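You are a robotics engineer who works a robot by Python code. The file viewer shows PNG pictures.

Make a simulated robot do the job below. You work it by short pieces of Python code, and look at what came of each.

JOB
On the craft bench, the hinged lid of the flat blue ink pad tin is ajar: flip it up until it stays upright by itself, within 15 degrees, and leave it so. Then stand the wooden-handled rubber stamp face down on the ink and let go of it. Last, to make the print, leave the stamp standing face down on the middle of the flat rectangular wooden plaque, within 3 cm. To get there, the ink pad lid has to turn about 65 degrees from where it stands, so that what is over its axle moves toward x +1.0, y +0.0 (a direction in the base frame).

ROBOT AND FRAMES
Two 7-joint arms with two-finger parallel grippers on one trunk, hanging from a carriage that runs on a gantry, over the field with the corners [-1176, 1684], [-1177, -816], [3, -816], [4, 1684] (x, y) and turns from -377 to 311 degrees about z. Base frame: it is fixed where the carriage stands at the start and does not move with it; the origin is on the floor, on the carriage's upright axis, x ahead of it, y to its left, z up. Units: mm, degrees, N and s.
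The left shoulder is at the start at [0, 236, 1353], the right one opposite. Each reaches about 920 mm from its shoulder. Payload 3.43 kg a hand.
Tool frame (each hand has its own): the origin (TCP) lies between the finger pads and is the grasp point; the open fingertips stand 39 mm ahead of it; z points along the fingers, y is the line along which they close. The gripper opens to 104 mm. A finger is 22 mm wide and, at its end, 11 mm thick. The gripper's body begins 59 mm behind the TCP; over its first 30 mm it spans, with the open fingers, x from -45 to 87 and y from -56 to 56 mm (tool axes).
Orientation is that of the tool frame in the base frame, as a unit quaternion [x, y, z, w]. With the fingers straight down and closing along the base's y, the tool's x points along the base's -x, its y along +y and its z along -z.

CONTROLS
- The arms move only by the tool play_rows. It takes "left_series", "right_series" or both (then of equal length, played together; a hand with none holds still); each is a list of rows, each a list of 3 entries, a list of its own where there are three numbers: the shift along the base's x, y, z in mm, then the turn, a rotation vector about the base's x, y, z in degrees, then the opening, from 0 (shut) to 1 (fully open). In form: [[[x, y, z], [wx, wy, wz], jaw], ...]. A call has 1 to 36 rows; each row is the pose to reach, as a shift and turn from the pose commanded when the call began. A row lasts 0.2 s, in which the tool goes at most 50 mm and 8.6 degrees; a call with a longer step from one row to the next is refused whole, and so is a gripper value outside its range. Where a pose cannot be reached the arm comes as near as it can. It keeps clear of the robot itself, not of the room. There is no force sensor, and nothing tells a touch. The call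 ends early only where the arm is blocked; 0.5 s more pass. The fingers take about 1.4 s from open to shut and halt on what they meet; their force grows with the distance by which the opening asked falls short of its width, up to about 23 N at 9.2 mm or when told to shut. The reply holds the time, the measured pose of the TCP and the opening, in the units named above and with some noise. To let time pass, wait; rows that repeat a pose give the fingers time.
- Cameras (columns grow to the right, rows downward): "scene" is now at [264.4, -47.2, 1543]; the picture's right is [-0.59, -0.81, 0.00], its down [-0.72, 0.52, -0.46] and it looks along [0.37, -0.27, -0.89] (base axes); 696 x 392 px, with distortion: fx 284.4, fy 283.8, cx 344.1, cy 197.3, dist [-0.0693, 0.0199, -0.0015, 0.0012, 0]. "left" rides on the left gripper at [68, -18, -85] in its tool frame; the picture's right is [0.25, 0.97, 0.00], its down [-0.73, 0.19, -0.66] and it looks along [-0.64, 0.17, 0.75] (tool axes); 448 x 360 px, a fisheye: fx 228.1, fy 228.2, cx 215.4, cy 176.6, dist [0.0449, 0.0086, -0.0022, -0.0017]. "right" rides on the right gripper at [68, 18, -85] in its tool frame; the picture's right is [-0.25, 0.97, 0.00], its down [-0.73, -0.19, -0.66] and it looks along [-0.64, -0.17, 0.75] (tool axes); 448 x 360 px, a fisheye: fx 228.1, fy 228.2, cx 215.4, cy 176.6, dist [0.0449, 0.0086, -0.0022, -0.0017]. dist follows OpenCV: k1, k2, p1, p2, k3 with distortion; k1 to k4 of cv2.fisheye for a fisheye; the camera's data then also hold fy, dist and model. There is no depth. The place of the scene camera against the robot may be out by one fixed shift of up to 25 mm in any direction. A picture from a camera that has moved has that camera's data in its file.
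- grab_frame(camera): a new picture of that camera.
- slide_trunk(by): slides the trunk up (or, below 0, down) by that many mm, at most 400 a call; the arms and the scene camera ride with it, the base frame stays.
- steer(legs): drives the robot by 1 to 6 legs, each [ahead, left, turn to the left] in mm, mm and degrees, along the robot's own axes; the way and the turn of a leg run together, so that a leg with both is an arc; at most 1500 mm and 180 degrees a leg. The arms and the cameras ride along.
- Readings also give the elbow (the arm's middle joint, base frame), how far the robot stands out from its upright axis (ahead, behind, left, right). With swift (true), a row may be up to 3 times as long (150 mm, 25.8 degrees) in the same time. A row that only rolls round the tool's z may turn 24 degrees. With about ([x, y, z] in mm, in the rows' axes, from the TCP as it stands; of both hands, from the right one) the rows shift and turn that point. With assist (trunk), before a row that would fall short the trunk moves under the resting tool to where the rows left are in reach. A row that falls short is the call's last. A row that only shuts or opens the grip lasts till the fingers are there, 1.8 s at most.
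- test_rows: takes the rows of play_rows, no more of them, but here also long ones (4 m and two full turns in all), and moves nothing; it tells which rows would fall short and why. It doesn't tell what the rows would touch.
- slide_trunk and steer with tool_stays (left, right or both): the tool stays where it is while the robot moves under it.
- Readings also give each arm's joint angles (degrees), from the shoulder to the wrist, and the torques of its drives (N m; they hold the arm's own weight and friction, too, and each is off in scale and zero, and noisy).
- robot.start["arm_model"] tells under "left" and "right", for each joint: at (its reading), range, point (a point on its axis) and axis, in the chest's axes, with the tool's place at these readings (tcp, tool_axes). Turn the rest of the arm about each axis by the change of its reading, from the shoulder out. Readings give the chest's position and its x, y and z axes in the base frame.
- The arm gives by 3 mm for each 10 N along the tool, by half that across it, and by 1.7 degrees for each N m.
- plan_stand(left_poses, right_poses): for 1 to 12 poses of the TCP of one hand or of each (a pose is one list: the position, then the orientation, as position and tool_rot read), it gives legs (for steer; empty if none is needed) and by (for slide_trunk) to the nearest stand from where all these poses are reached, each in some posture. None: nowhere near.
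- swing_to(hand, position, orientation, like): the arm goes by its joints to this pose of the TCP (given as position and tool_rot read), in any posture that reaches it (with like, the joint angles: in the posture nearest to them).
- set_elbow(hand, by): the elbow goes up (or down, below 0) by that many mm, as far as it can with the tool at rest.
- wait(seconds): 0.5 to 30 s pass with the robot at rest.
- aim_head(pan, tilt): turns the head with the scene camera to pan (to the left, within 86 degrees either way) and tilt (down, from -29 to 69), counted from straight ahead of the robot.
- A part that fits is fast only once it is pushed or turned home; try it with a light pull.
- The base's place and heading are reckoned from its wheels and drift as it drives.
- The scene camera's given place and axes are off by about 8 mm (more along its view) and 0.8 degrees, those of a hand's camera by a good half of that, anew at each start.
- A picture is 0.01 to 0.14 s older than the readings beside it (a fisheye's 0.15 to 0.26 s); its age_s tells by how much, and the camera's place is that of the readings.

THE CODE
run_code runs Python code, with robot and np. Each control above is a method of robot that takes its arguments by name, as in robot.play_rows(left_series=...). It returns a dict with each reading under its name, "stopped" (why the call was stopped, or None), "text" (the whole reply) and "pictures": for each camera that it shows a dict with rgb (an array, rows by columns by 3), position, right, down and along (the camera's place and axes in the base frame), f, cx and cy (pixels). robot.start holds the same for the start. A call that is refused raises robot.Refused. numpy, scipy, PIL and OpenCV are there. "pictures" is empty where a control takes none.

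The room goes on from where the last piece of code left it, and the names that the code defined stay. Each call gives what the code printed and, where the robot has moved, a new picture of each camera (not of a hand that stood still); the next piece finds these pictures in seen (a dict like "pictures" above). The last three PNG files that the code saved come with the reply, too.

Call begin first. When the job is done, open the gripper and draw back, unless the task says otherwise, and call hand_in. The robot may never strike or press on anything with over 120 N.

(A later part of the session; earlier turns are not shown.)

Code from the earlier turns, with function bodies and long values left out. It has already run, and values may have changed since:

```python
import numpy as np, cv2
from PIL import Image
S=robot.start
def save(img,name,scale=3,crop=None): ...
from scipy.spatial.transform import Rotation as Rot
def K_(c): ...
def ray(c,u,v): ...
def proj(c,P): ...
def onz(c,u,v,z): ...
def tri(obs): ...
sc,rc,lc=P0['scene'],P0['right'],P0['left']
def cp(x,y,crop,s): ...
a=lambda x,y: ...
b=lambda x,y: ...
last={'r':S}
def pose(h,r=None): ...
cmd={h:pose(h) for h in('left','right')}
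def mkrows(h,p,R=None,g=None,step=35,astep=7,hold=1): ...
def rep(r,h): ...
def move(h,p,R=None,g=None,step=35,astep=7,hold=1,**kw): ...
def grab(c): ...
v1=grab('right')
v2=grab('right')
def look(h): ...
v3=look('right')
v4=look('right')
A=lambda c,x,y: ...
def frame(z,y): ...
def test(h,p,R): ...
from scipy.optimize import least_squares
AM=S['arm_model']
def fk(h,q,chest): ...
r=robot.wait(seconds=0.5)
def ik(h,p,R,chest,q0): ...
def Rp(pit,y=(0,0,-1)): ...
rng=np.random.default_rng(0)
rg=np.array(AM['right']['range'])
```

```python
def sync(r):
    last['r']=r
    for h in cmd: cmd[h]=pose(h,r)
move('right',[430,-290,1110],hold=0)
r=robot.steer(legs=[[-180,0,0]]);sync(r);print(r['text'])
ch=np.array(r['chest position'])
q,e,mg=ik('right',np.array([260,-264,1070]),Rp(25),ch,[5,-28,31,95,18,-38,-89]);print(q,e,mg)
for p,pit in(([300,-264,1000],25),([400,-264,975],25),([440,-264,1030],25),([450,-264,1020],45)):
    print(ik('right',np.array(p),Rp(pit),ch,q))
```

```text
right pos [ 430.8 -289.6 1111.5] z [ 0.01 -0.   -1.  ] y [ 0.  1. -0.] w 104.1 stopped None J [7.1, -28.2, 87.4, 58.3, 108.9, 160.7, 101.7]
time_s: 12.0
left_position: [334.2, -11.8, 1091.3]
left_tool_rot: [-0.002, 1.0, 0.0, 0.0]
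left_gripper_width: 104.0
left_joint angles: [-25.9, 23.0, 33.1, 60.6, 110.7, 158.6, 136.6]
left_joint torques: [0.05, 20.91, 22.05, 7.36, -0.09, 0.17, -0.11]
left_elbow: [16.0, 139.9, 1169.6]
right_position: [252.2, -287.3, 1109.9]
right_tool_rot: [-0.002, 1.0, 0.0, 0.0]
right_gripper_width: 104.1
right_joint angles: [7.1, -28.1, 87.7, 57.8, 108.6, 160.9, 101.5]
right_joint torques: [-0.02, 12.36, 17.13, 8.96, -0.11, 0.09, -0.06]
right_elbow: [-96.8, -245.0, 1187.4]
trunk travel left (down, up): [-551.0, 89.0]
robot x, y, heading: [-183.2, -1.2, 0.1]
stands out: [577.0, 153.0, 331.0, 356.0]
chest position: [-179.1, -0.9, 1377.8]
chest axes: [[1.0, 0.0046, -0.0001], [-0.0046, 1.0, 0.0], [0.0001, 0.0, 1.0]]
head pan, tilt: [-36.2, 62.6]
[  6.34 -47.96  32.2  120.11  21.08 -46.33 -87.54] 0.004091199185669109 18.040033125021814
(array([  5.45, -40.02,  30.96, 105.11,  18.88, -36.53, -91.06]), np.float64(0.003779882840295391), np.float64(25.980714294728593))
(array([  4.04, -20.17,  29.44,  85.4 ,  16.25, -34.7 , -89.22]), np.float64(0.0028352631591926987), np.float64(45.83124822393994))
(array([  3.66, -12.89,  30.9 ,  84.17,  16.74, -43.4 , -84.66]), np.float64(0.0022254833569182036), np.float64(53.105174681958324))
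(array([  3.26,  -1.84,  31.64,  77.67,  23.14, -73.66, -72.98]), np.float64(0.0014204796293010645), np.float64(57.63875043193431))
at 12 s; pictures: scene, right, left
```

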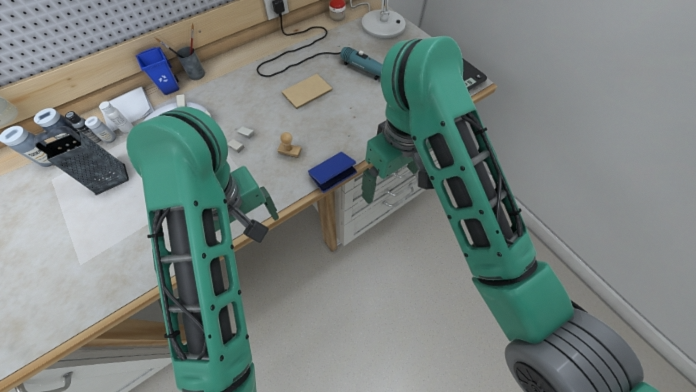

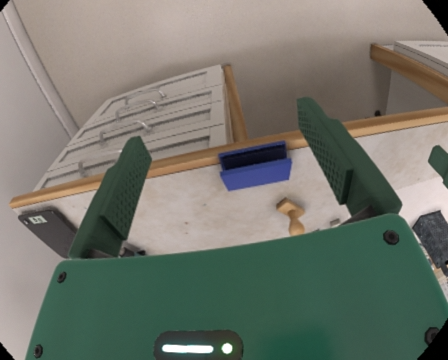

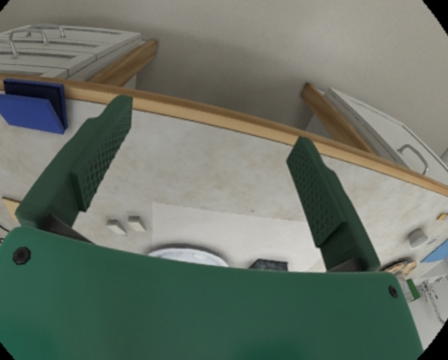

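```python
v5=seen['right']
r=robot.swing_to(hand='right',position=[260,-264,1070],orientation=Rp(25).as_quat().tolist(),like=q.tolist())
sync(r);rep(r,'right');print(r['text'])
v6=look('right');save(v6['rgb'],'a.png',3)
```

```text
right pos [ 258.7 -263.7 1069.6] z [ 0.91 -0.   -0.42] y [-0.42  0.   -0.91] w 104.1 stopped None J [6.7, -63.2, 55.5, 111.8, 21.0, -46.0, -87.7]
time_s: 18.2
left_position: [333.7, -11.8, 1091.6]
left_tool_rot: [-0.002, 1.0, 0.0, 0.0]
left_gripper_width: 104.0
left_joint angles: [-25.9, 19.8, 48.9, 48.3, 109.4, 160.1, 135.3]
left_joint torques: [-0.62, 21.09, 22.07, 7.72, -0.02, 0.03, 0.02]
left_elbow: [15.9, 138.7, 1169.3]
right_position: [258.7, -263.7, 1069.6]
right_tool_rot: [-0.596, 0.597, -0.381, 0.38]
right_gripper_width: 104.1
right_joint angles: [6.7, -63.2, 55.5, 111.8, 21.0, -46.0, -87.7]
right_joint torques: [0.15, 2.11, 12.02, 11.14, -0.01, 0.74, 0.03]
right_elbow: [-307.0, -222.4, 1103.7]
trunk travel left (down, up): [-551.0, 89.0]
robot x, y, heading: [-180.1, -1.3, 0.3]
stands out: [577.0, 219.0, 331.0, 361.0]
chest position: [-180.4, -0.4, 1343.6]
chest axes: [[1.0, 0.0046, 0.0], [-0.0046, 1.0, 0.0], [0.0, 0.0, 1.0]]
head pan, tilt: [-36.2, 62.6]
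at 19 s; pictures: scene, right, a.png
```

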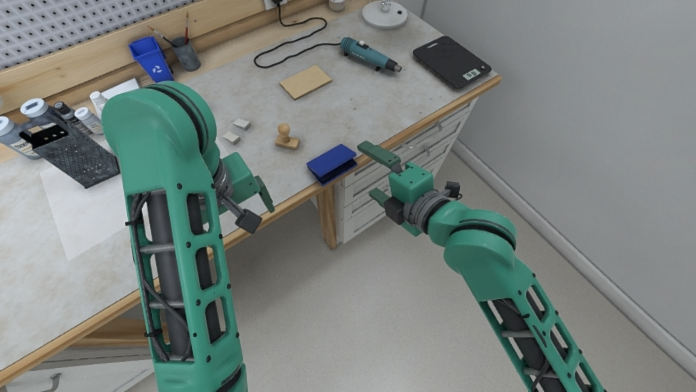

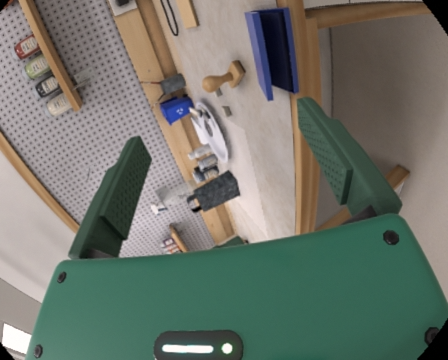

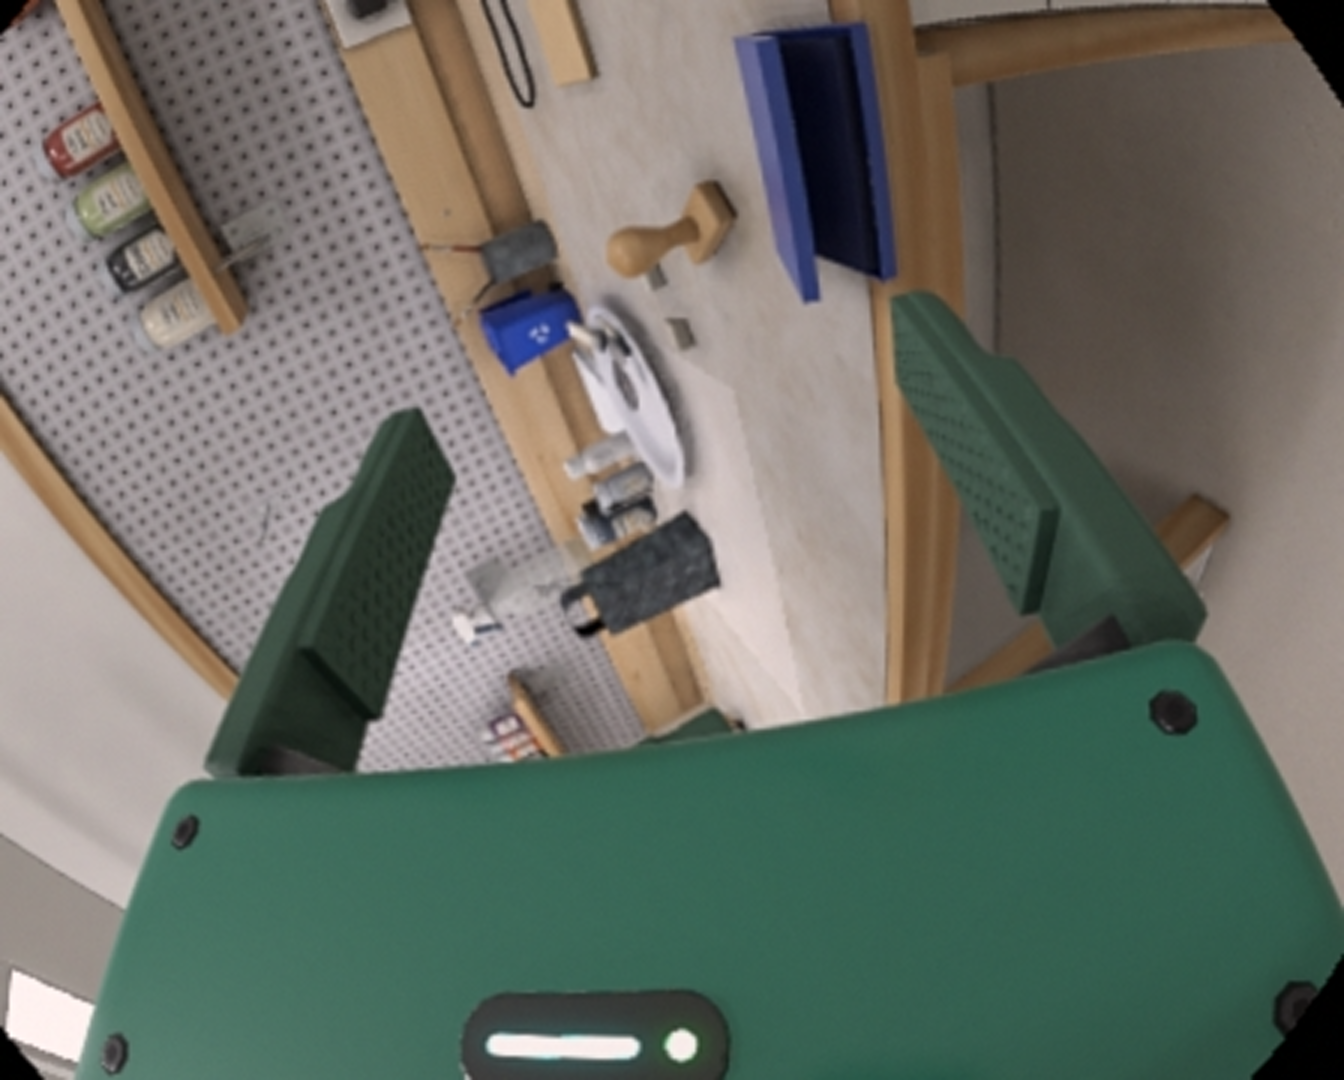

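```python
TIP=np.array([0,52,39.])
def tipmove(t,pit,**kw):
    R=Rp(pit); r=move('right',np.array(t,float)-R.apply(TIP),R,**kw)
    p,Rm=pose('right',r);print('  tip',p+Rm.apply(TIP));return r
tipmove([330,-264,965],15);v7=look('right')
tipmove([365,-264,935],15,step=15);v8=look('right')
def over(c,pts,name,scale=3,crop=(0,0,448,360)):
    x0,y0,x1,y1=crop
    im=cv2.resize(np.ascontiguousarray(c['rgb'][y0:y1,x0:x1]),None,fx=scale,fy=scale,interpolation=cv2.INTER_CUBIC)
    for u,v in proj(c,pts): cv2.circle(im,(int((u-x0+.5)*scale),int((v-y0+.5)*scale)),3,(255,255,0),-1)
    Image.fromarray(im).save(name)
tinpts=[[x,y,z] for y in(-318.5,-209.3) for x,z in((404.4,938),(402,931),(395,900),(467.4,908))]
p,Rm=pose('right')
over(v7,tinpts,'a.png');over(v8,tinpts+[p+Rm.apply(TIP+[s,0,0]) for s in(-11,11)],'b.png')
```

```text
right pos [ 307.7 -262.3 1025. ] z [ 0.97 -0.   -0.26] y [-0.26 -0.   -0.97] w 104.1 stopped None J [5.8, -52.0, 49.4, 100.3, 20.3, -27.2, -96.9]
  tip [ 331.73 -262.41  964.6 ]
right pos [ 339.7 -262.5  995.8] z [ 0.97 -0.   -0.26] y [-0.26 -0.   -0.97] w 104.1 stopped None J [5.0, -43.9, 47.7, 91.5, 18.8, -24.2, -97.1]
  tip [ 363.73 -262.61  935.4 ]
at 22 s; pictures: scene, right, a.png, b.png
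```

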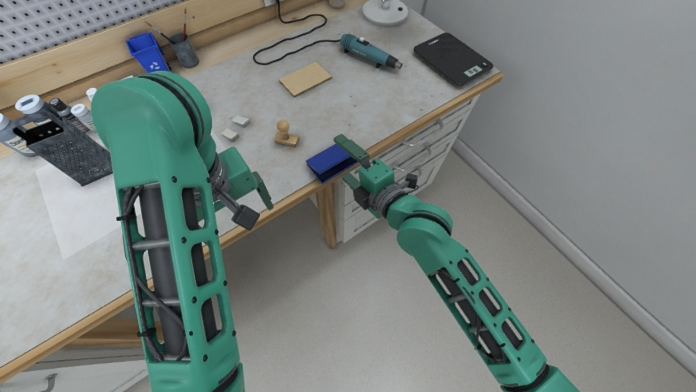

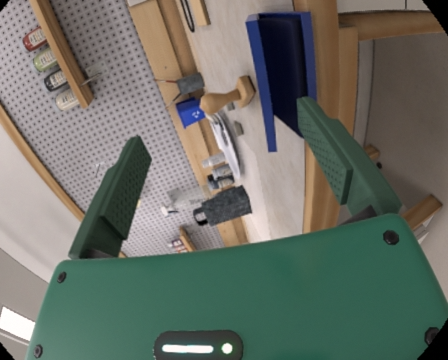

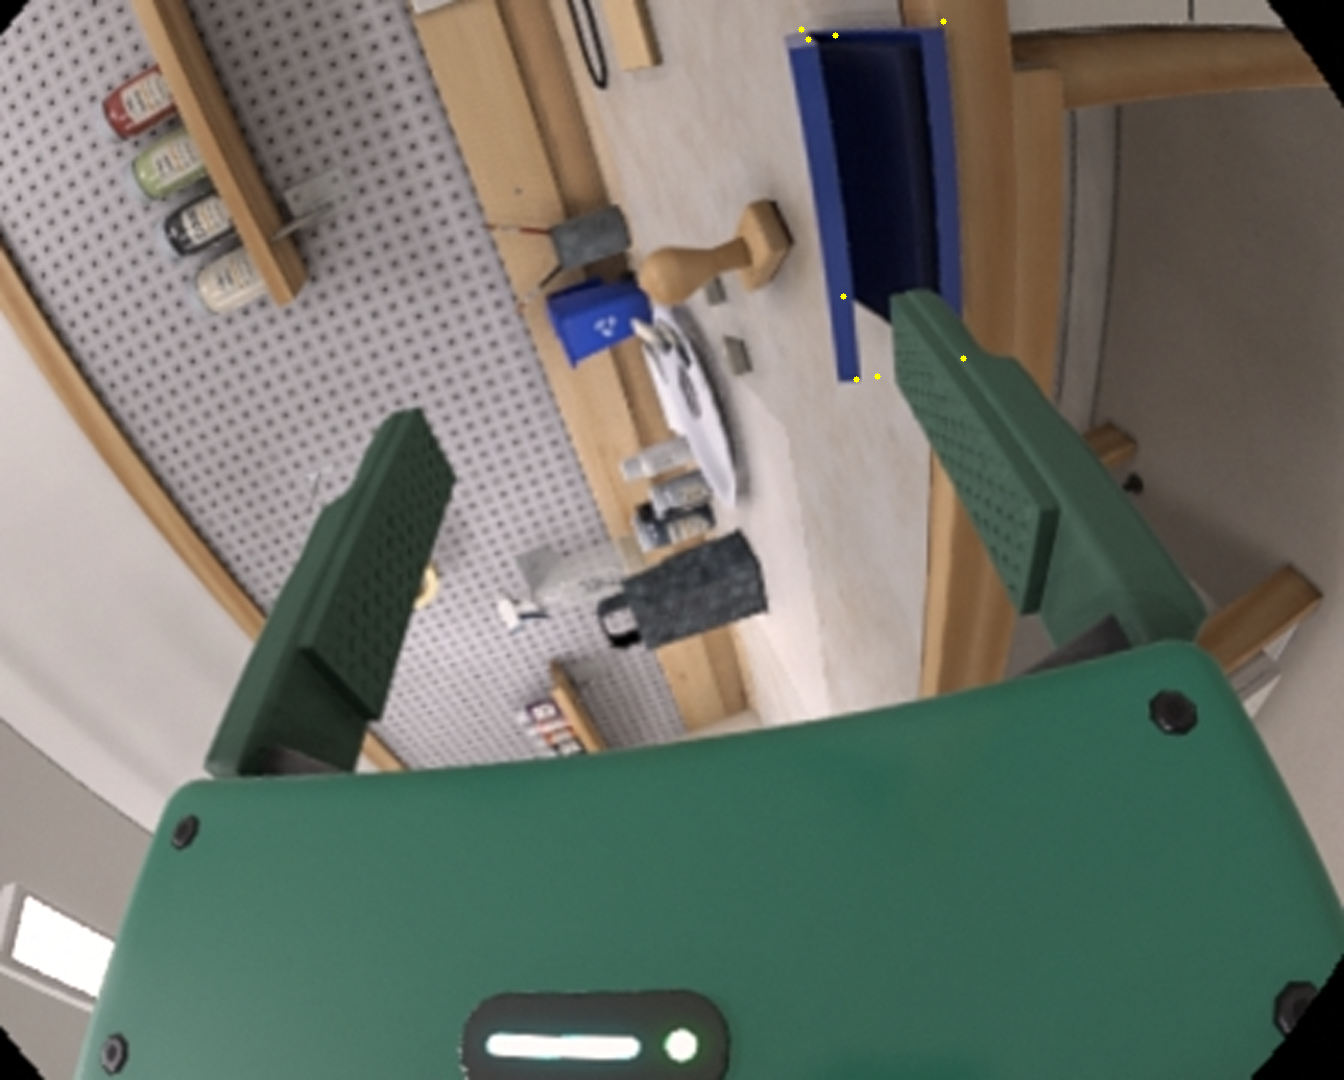

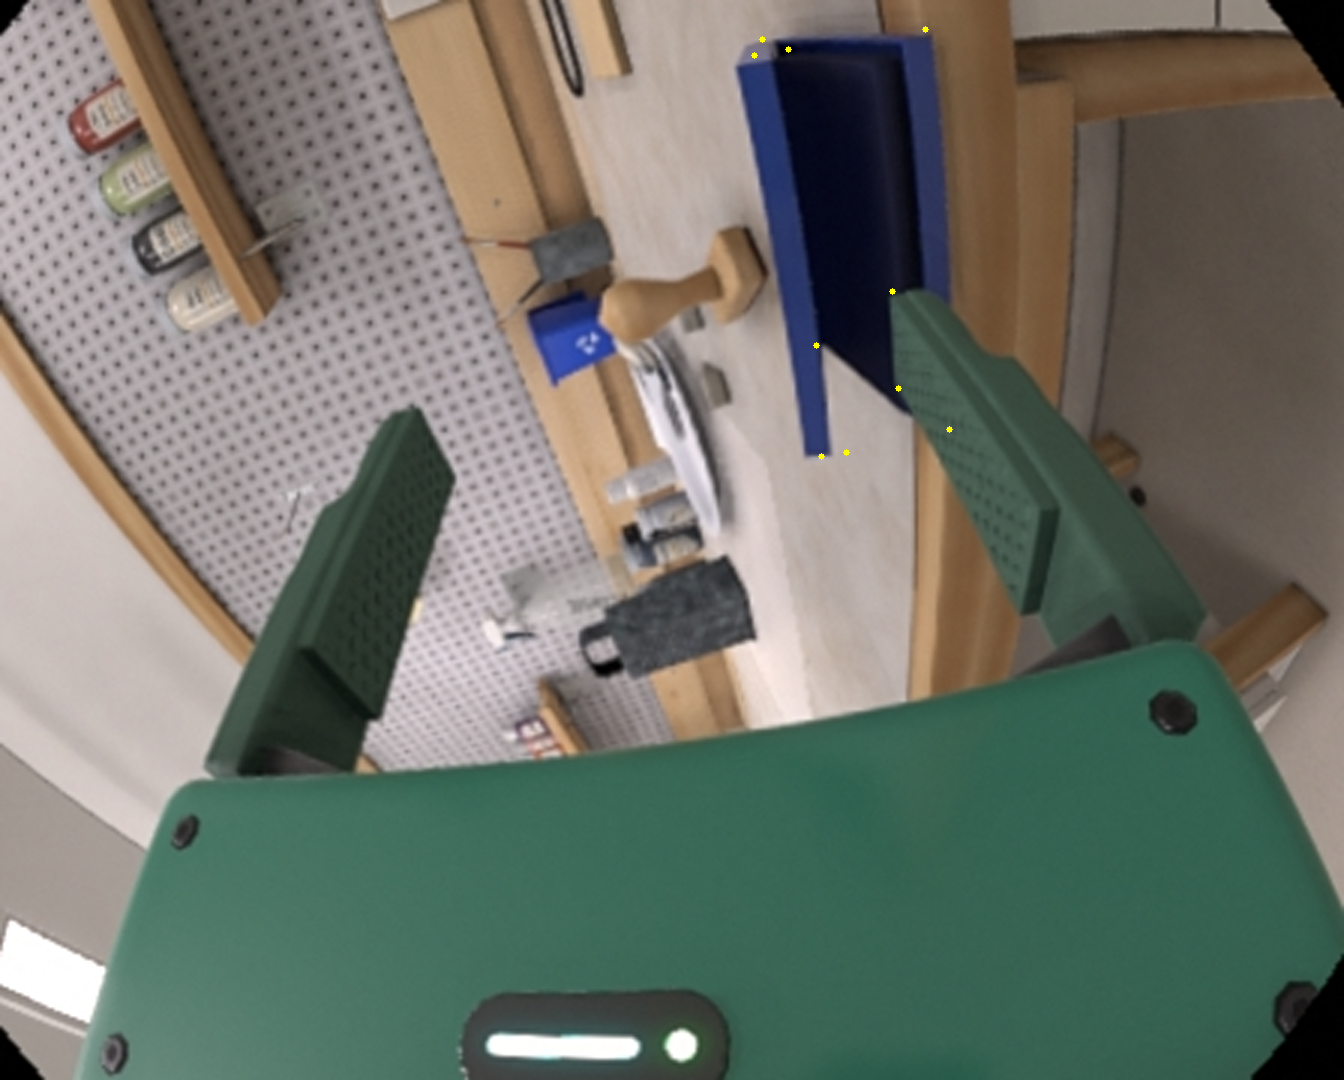

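```python
print('lid front top R',tri([A(v6,752,38),A(v7,789,50),A(v8,737,66)]))
print('lid front bot R',tri([A(v6,772,36),A(v7,817,47),A(v8,774,60)]))
print('lid front top L',tri([A(v6,804,302),A(v7,839,381),A(v8,806,457)]))
print('lid front bot L',tri([A(v6,820,299),A(v7,859,379),A(v8,831,454)]))
print('base front bot R',tri([A(v6,864,23),A(v7,943,28),A(v8,932,36)]))
print('base front top R',tri([A(v6,849,26),A(v7,920,31),A(v8,902,38)]))
print('knob',tri([A(v6,631,252),A(v7,667,276),A(v8,630,311)]))
save(v8['rgb'],'a.png',7,(225,0,345,170))
```

```text
lid front top R (array([ 409.3, -317. ,  941.1]), [1.3, 1.1, 0.7])
lid front bot R (array([ 410.2, -316.2,  931.8]), [1.1, 1.2, 0.7])
lid front top L (array([ 405.8, -209.7,  942.7]), [0.5, 0.9, 0.5])
lid front bot L (array([ 403.8, -209.1,  935.8]), [0.6, 1.2, 0.6])
base front bot R (array([ 399.9, -316.2,  895.7]), [0.2, 0.8, 0.7])
base front top R (array([ 397.2, -316.5,  905.8]), [0.3, 0.9, 0.7])
knob (array([ 555.3, -209.2,  960. ]), [1.0, 1.5, 1.0])
at 22 s; pictures: a.png
```

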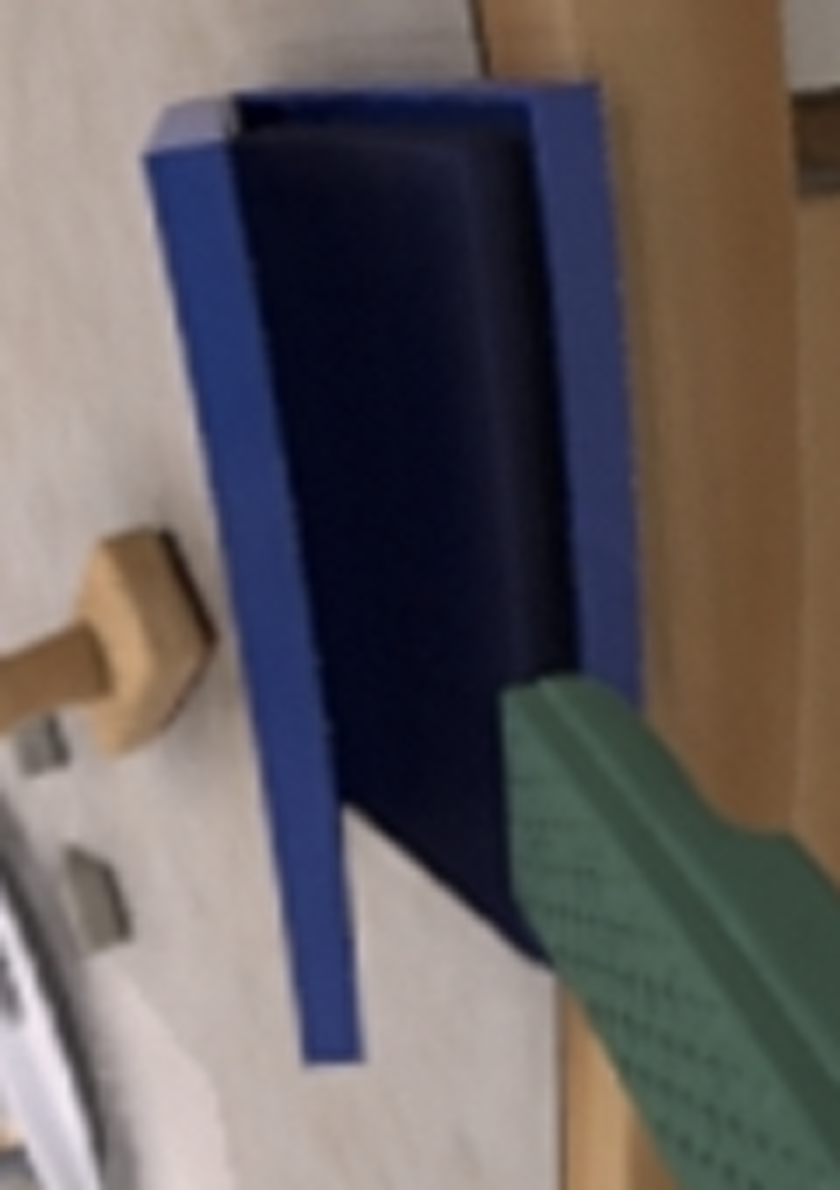

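```python
tipmove([385,-264,927],15,step=10)
tipmove([416,-264,924],15,step=6);v9=look('right')
save(v9['rgb'],'a.png',5,(180,0,400,220))
```

```text
right pos [ 361.8 -262.9  988. ] z [ 0.97 -0.   -0.26] y [-0.26 -0.   -0.97] w 104.1 stopped None J [4.8, -39.3, 47.1, 87.0, 18.4, -23.7, -96.9]
  tip [ 385.83 -263.01  927.6 ]
right pos [ 393.5 -265.2  985. ] z [ 0.97 -0.   -0.26] y [-0.26 -0.   -0.97] w 104.1 stopped None J [4.7, -32.5, 46.4, 81.0, 18.2, -23.7, -96.7]
  tip [ 417.53 -265.31  924.6 ]
at 25 s; pictures: scene, right, a.png
```

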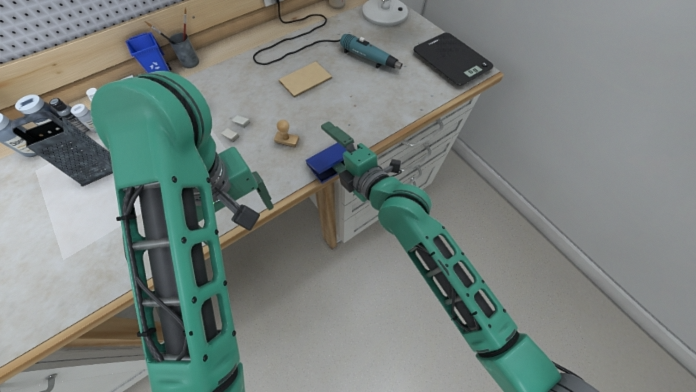

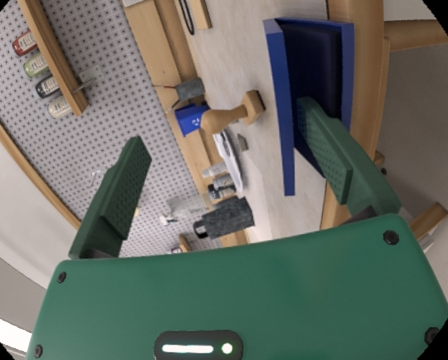

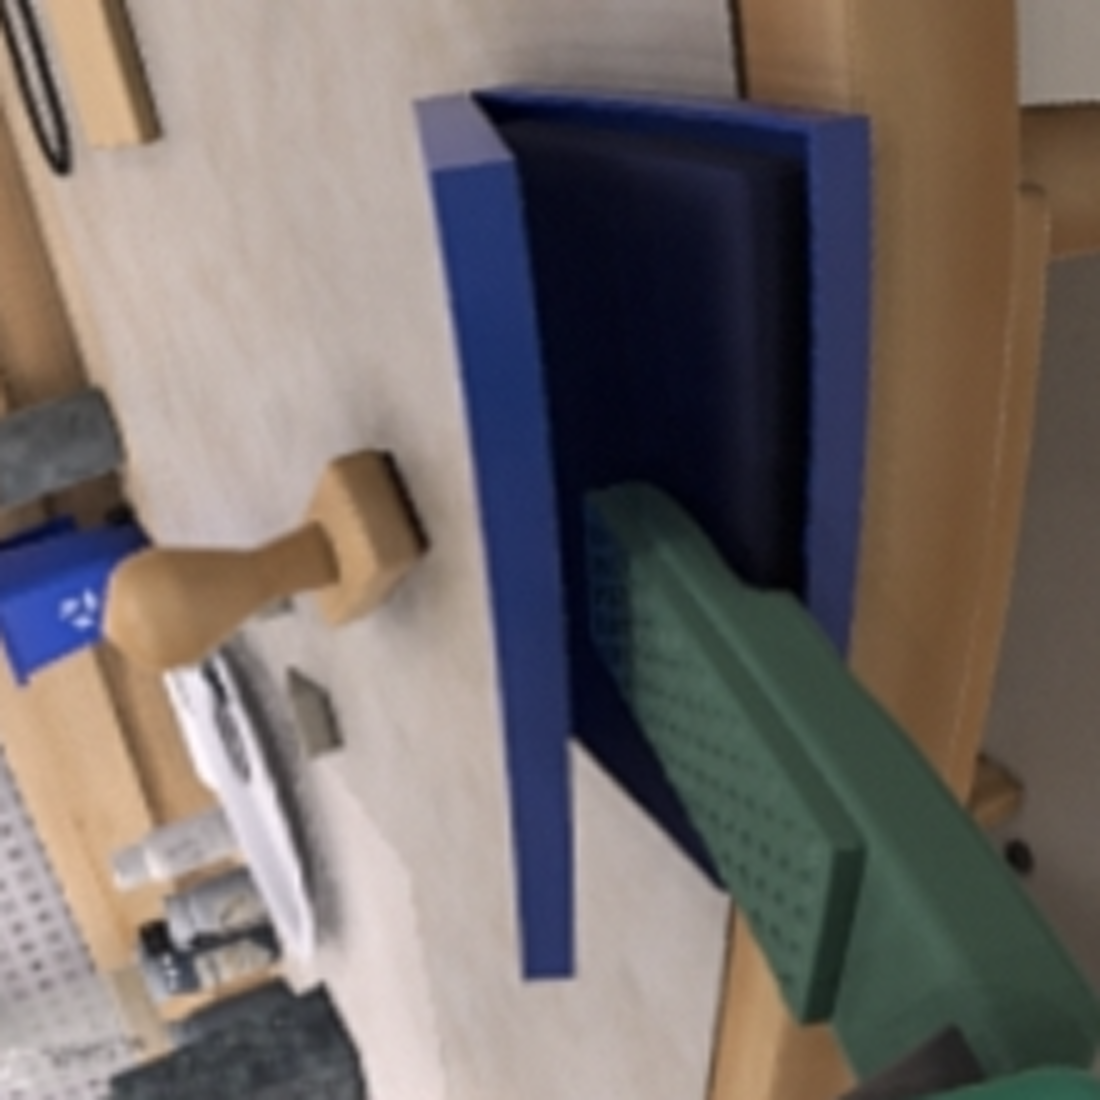

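```python
B=lambda x,y:(v9,*cp(x,y,(180,0),5))
print('rim front R',tri([B(514,160),A(v8,774,60),A(v7,817,47)]),'L',tri([B(575,976),A(v8,831,454),A(v7,859,379)]))
print('base front top R',tri([B(808,121),A(v8,902,38),A(v7,920,31)]),'bot',tri([B(868,115),A(v8,932,36),A(v7,943,28)]))
H=np.array([467.,-264,905])
def arc(ph0,ph1,rad=55,pit=15,dph=3):
    p0,R0=cmd['right'];R=Rp(pit);rows=[]
    n=int(np.ceil(abs(ph1-ph0)/dph))
    for ph in np.linspace(ph0,ph1,n+1)[1:]:
        t=H+rad*np.array([-np.cos(np.radians(ph)),0,np.sin(np.radians(ph))]);p=t-R.apply(TIP)
        rows.append([(p-p0).tolist(),[0,0,0],1.0])
    r=robot.play_rows(right_series=rows+[rows[-1]]);last['r']=r;cmd['right']=(p,R);rep(r,'right')
    pm,Rm=pose('right');print('  tip',pm+Rm.apply(TIP),'want',t)
def lidpts(th):
    u=np.array([-np.cos(np.radians(th)),0,np.sin(np.radians(th))]);n=np.array([np.sin(np.radians(th)),0,np.cos(np.radians(th))])
    return [np.array([H[0],y,H[2]])+a_*u+b_*n for y in(-318,-209) for a_ in(0,70) for b_ in(0,7.5)]
basepts=[[397,y,z] for y in(-318,-209) for z in(895,905)]
arc(20.5,55);v10=look('right')
over(v10,lidpts(55)+basepts,'a.png')
```

```text
rim front R (array([ 416.2, -314.9,  929. ]), [0.6, 0.9, 0.5]) L (array([ 407.9, -206.2,  934.2]), [0.2, 0.9, 0.7])
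base front top R (array([ 402.1, -316.1,  902.5]), [0.3, 0.8, 0.7]) bot (array([ 401.5, -316. ,  894.5]), [0.1, 0.7, 0.8])
right pos [ 411.5 -263.8 1010.8] z [ 0.97 -0.   -0.26] y [-0.26 -0.   -0.97] w 104.1 stopped None J [4.4, -29.8, 48.5, 79.7, 16.7, -27.8, -93.0]
  tip [ 435.53 -263.91  950.4 ] want [ 435.45 -264.    950.05]
at 29 s; pictures: scene, right, a.png
```

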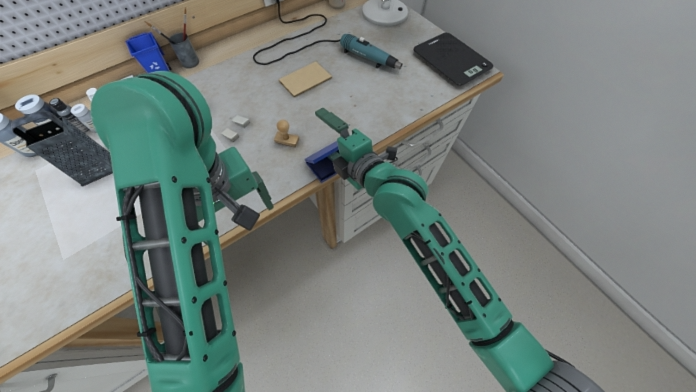

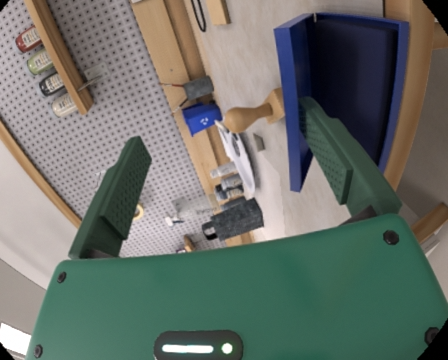

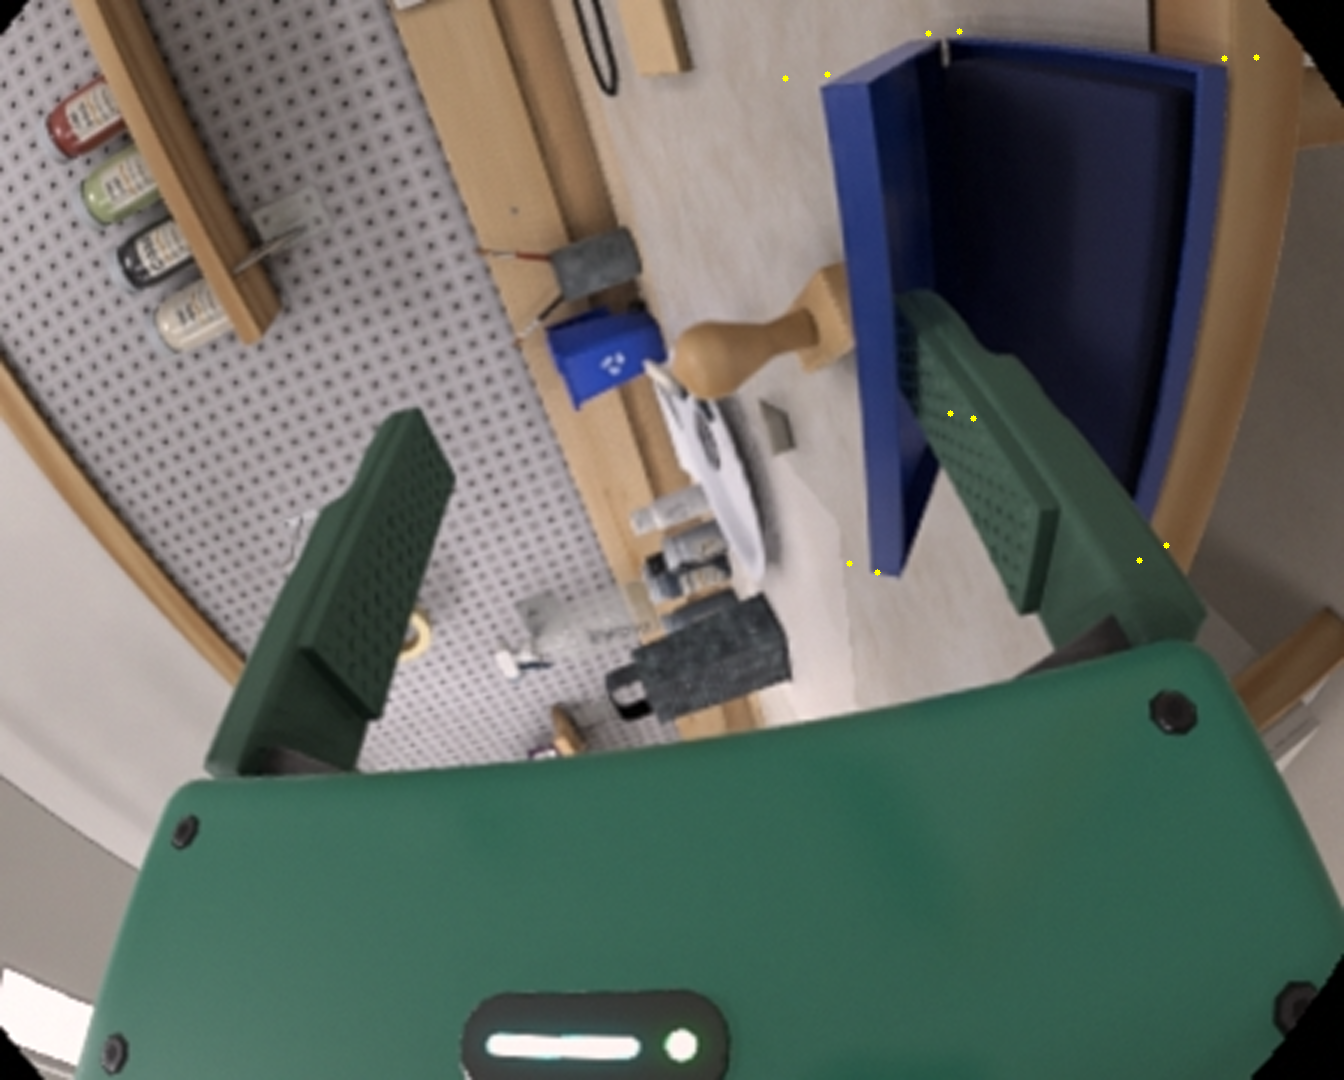

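```python
def tinmodel(x,th,a_,b_,side,part):
    # x: hinge x,y,z,yaw ; part lid/base
    if part=='lid':
        v=a_*np.array([-np.cos(np.radians(th)),0,np.sin(np.radians(th))])+b_*np.array([np.sin(np.radians(th)),0,np.cos(np.radians(th))])
    else: v=np.array([-a_,0,-b_])
    v=v+[0,side*55,0]
    return x[:3]+Rot.from_euler('z',x[3],degrees=True).apply(v)
def fit(obs,x0=(469,-263,903,0,45),L=70,fixz=None):
    def f(x):
        out=[]
        for (c,u,v),m in obs: out+=list(proj(c,tinmodel(x,x[4],*m))[0]-[u,v])
        if fixz: out.append(x[2]-fixz)
        return np.array(out)
    s=least_squares(f,x0);return s.x,np.abs(s.fun).max()
print(fit([(B(514,160),(70,0,-1,'lid')),(B(431,174),(70,7.5,-1,'lid')),(B(416,102),(0,7.5,-1,'lid')),(B(575,976),(70,0,1,'lid')),(B(523,979),(70,7.5,1,'lid')),(B(808,121),(70,0,-1,'b')),(B(868,115),(70,10,-1,'b')),(B(470,92),(0,0,-1,'b'))]))
print(fit([(A(v10,866,82),(70,0,-1,'lid')),(A(v10,822,88),(70,7.5,-1,'lid')),(A(v10,911,42),(0,7.5,-1,'lid')),(A(v10,900,576),(70,0,1,'lid')),(A(v10,872,574),(70,7.5,1,'lid')),(A(v10,1199,67),(70,0,-1,'b')),(A(v10,1226,68),(70,10,-1,'b')),(A(v10,944,38),(0,0,-1,'b'))]))
print('trim line',onz(*B(745,97),893),onz(*A(v10,1152,48),893))
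```

```text
(array([ 470.88, -261.8 ,  904.92,   -0.72,   25.01]), np.float64(1.2785895859383913))
(array([ 472.32, -261.09,  905.98,   -0.36,   46.94]), np.float64(1.098853883774666))
trim line [ 422.99 -316.14  893.  ] [ 421.43 -316.33  893.  ]
at 29 s; pictures: none, as the robot has not moved
```

```python
H=np.array([471.5,-264,905])
arc(51.6,80,rad=57);v11=look('right')
over(v11,lidpts(75)+[[401.5,y,z] for y in(-316.5,-206.5) for z in(895,905)],'a.png')
```

```text
right pos [ 438.5 -265.2 1022.6] z [ 0.97 -0.   -0.26] y [-0.26 -0.   -0.97] w 104.1 stopped None J [4.2, -24.4, 48.7, 75.5, 16.3, -29.3, -91.7]
  tip [ 462.53 -265.31  962.2 ] want [ 461.6  -264.    961.13]
at 31 s; pictures: scene, right, a.png
```

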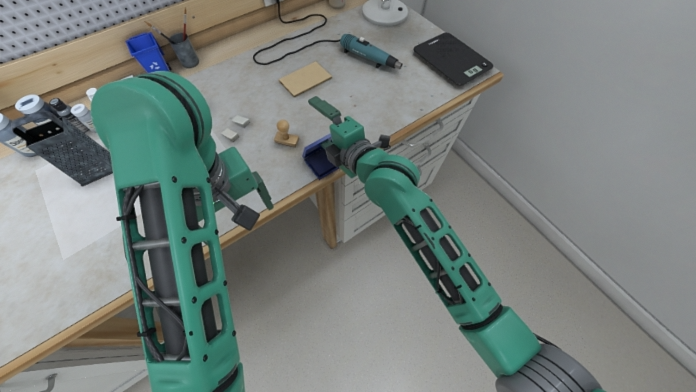

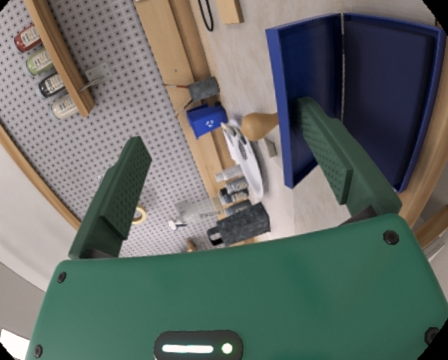

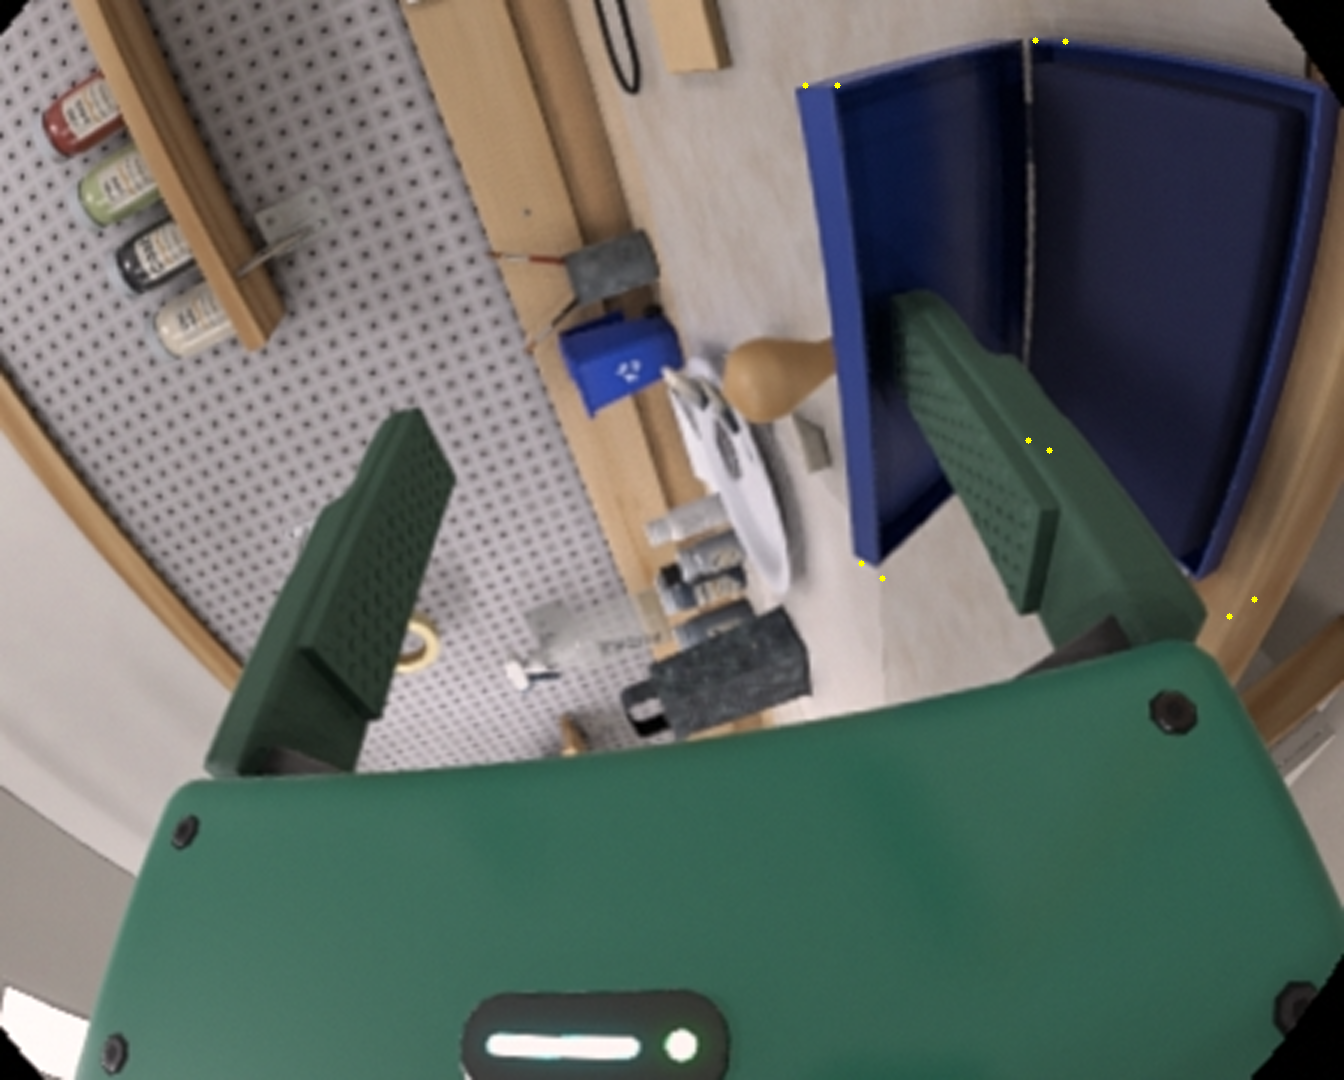

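```python
print(fit([(A(v11,833,88),(70,0,-1,'lid')),(A(v11,797,89),(70,7.5,-1,'lid')),(A(v11,877,567),(70,0,1,'lid')),(A(v11,855,555),(70,7.5,1,'lid')),(A(v11,1320,85),(70,0,-1,'b')),(A(v11,1199,580),(70,0,1,'b')),(A(v11,1026,40),(0,0,-1,'b'))]))
print('trim line',onz(*A(v11,1308,60),893))
save(v11['rgb'],'a.png',5,(248,0,448,210))
```

```text
(array([ 482.69, -262.26,  905.14,    0.09,   69.84]), np.float64(1.2051071017785375))
trim line [ 421.03 -320.07  893.  ]
at 31 s; pictures: a.png
```

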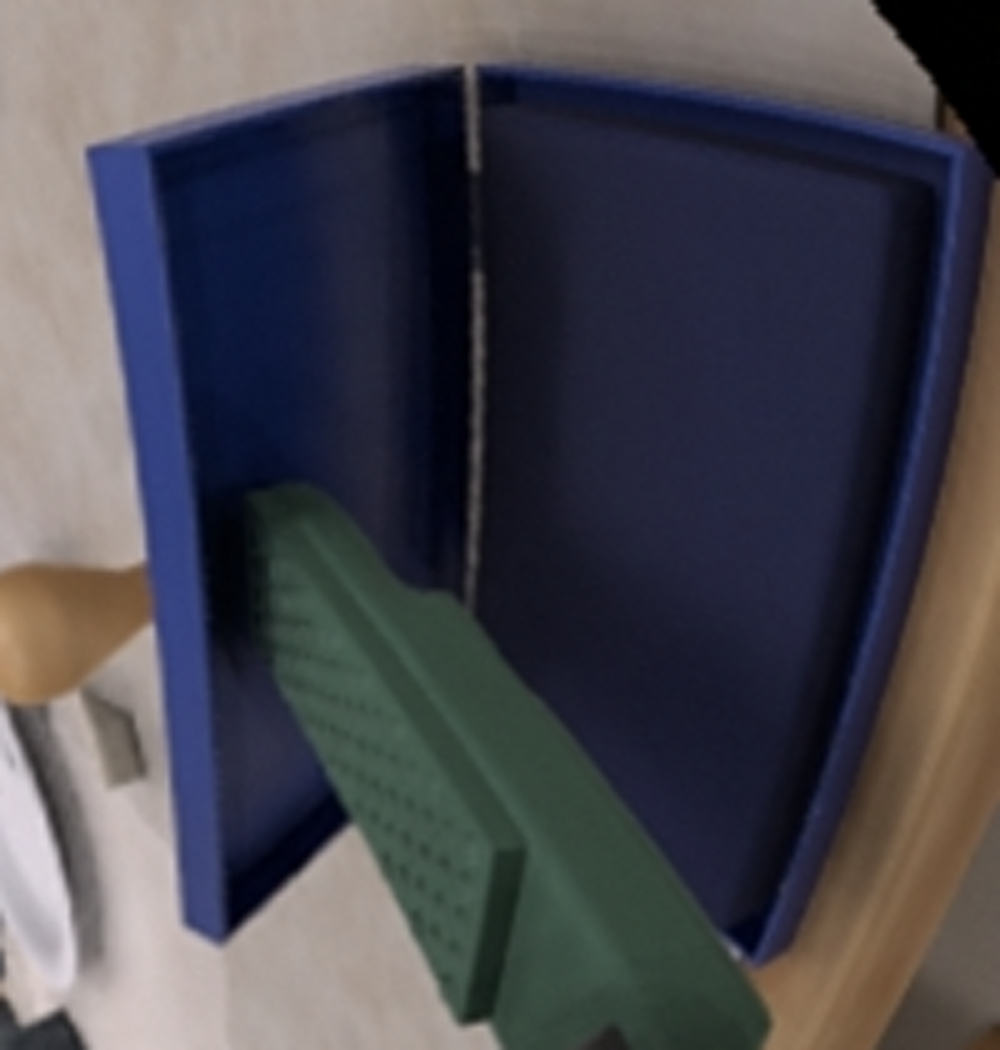

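```python
tipmove([472,-264,959],15,step=2);v12=look('right')
save(v12['rgb'],'a.png',5,(248,0,448,210))
```

```text
right pos [ 446.8 -263.3 1019.4] z [ 0.97 -0.   -0.26] y [-0.26 -0.   -0.97] w 104.1 stopped None J [4.1, -22.2, 48.1, 73.5, 15.9, -28.8, -91.6]
  tip [ 470.83 -263.41  959.  ]
at 33 s; pictures: scene, right, a.png
```

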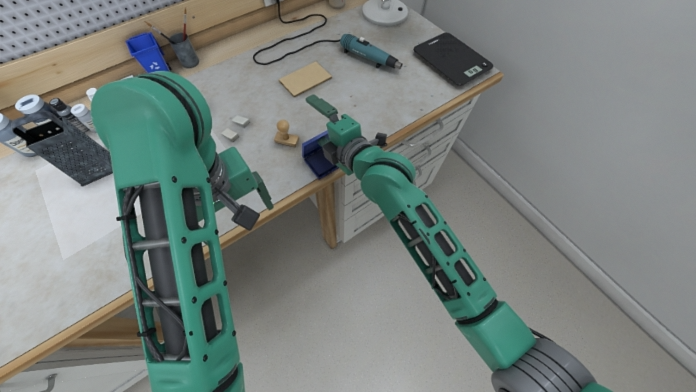

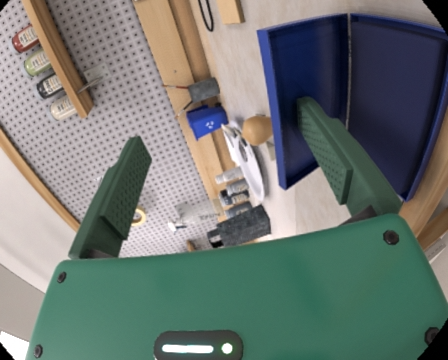

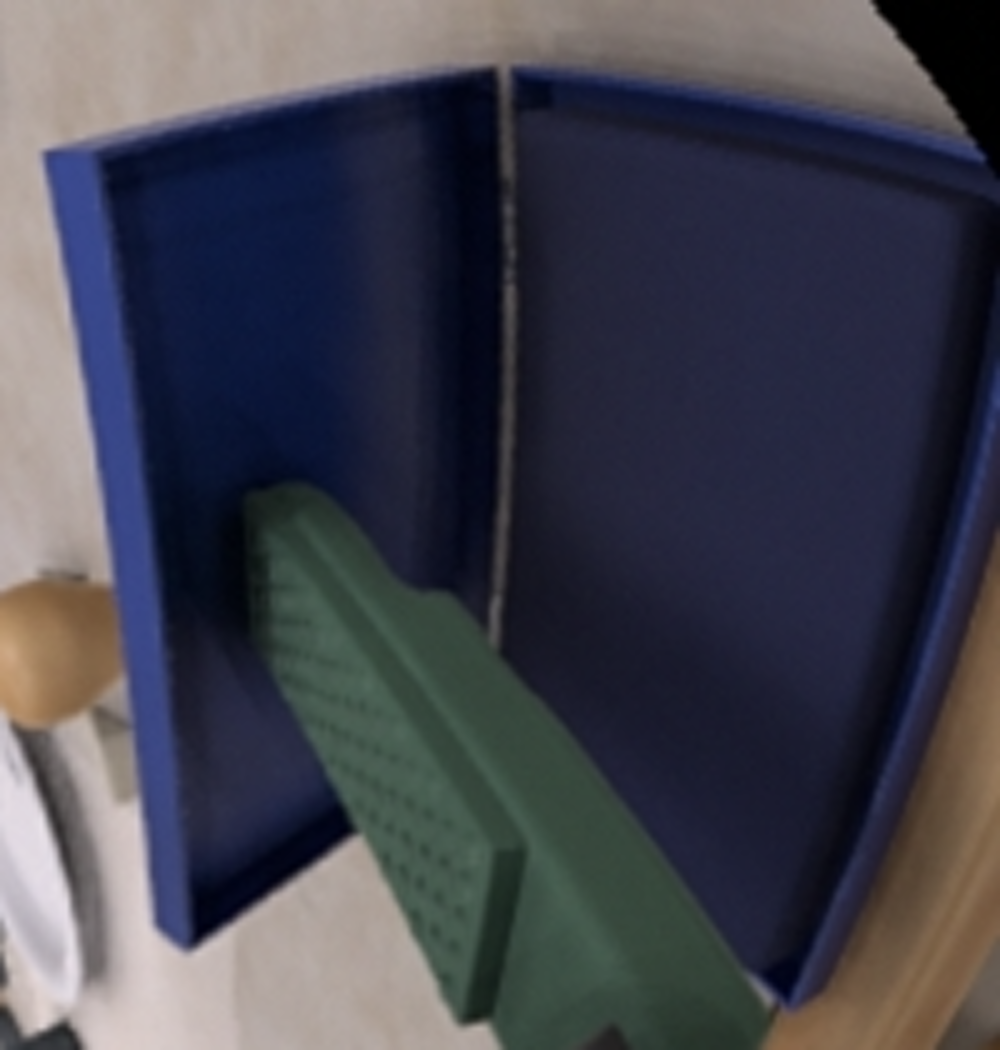

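```python
C=lambda c,x,y:(c,*cp(x,y,(248,0),5))
print(fit([(C(v12,98,152),(70,0,-1,'lid')),(C(v12,45,152),(70,7.5,-1,'lid')),(C(v12,189,953),(70,0,1,'lid')),(C(v12,158,932),(70,7.5,1,'lid')),(C(v12,795,1013),(70,0,1,'b')),(C(v12,504,67),(0,0,-1,'b'))]))
```

```text
(array([ 483.31, -261.01,  904.6 ,    0.53,   77.81]), np.float64(0.9942613979143857))
at 33 s; pictures: none, as the robot has not moved
```

```python
tipmove([483.5,-264,956],15,step=2);v13=look('right')
save(v13['rgb'],'a.png',5,(228,0,448,220))
```

```text
right pos [ 460.  -266.  1016.2] z [ 0.97 -0.   -0.26] y [-0.26 -0.   -0.97] w 104.1 stopped None J [4.0, -19.4, 47.2, 70.9, 15.8, -28.1, -91.9]
  tip [ 484.03 -266.11  955.8 ]
at 35 s; pictures: scene, right, a.png
```

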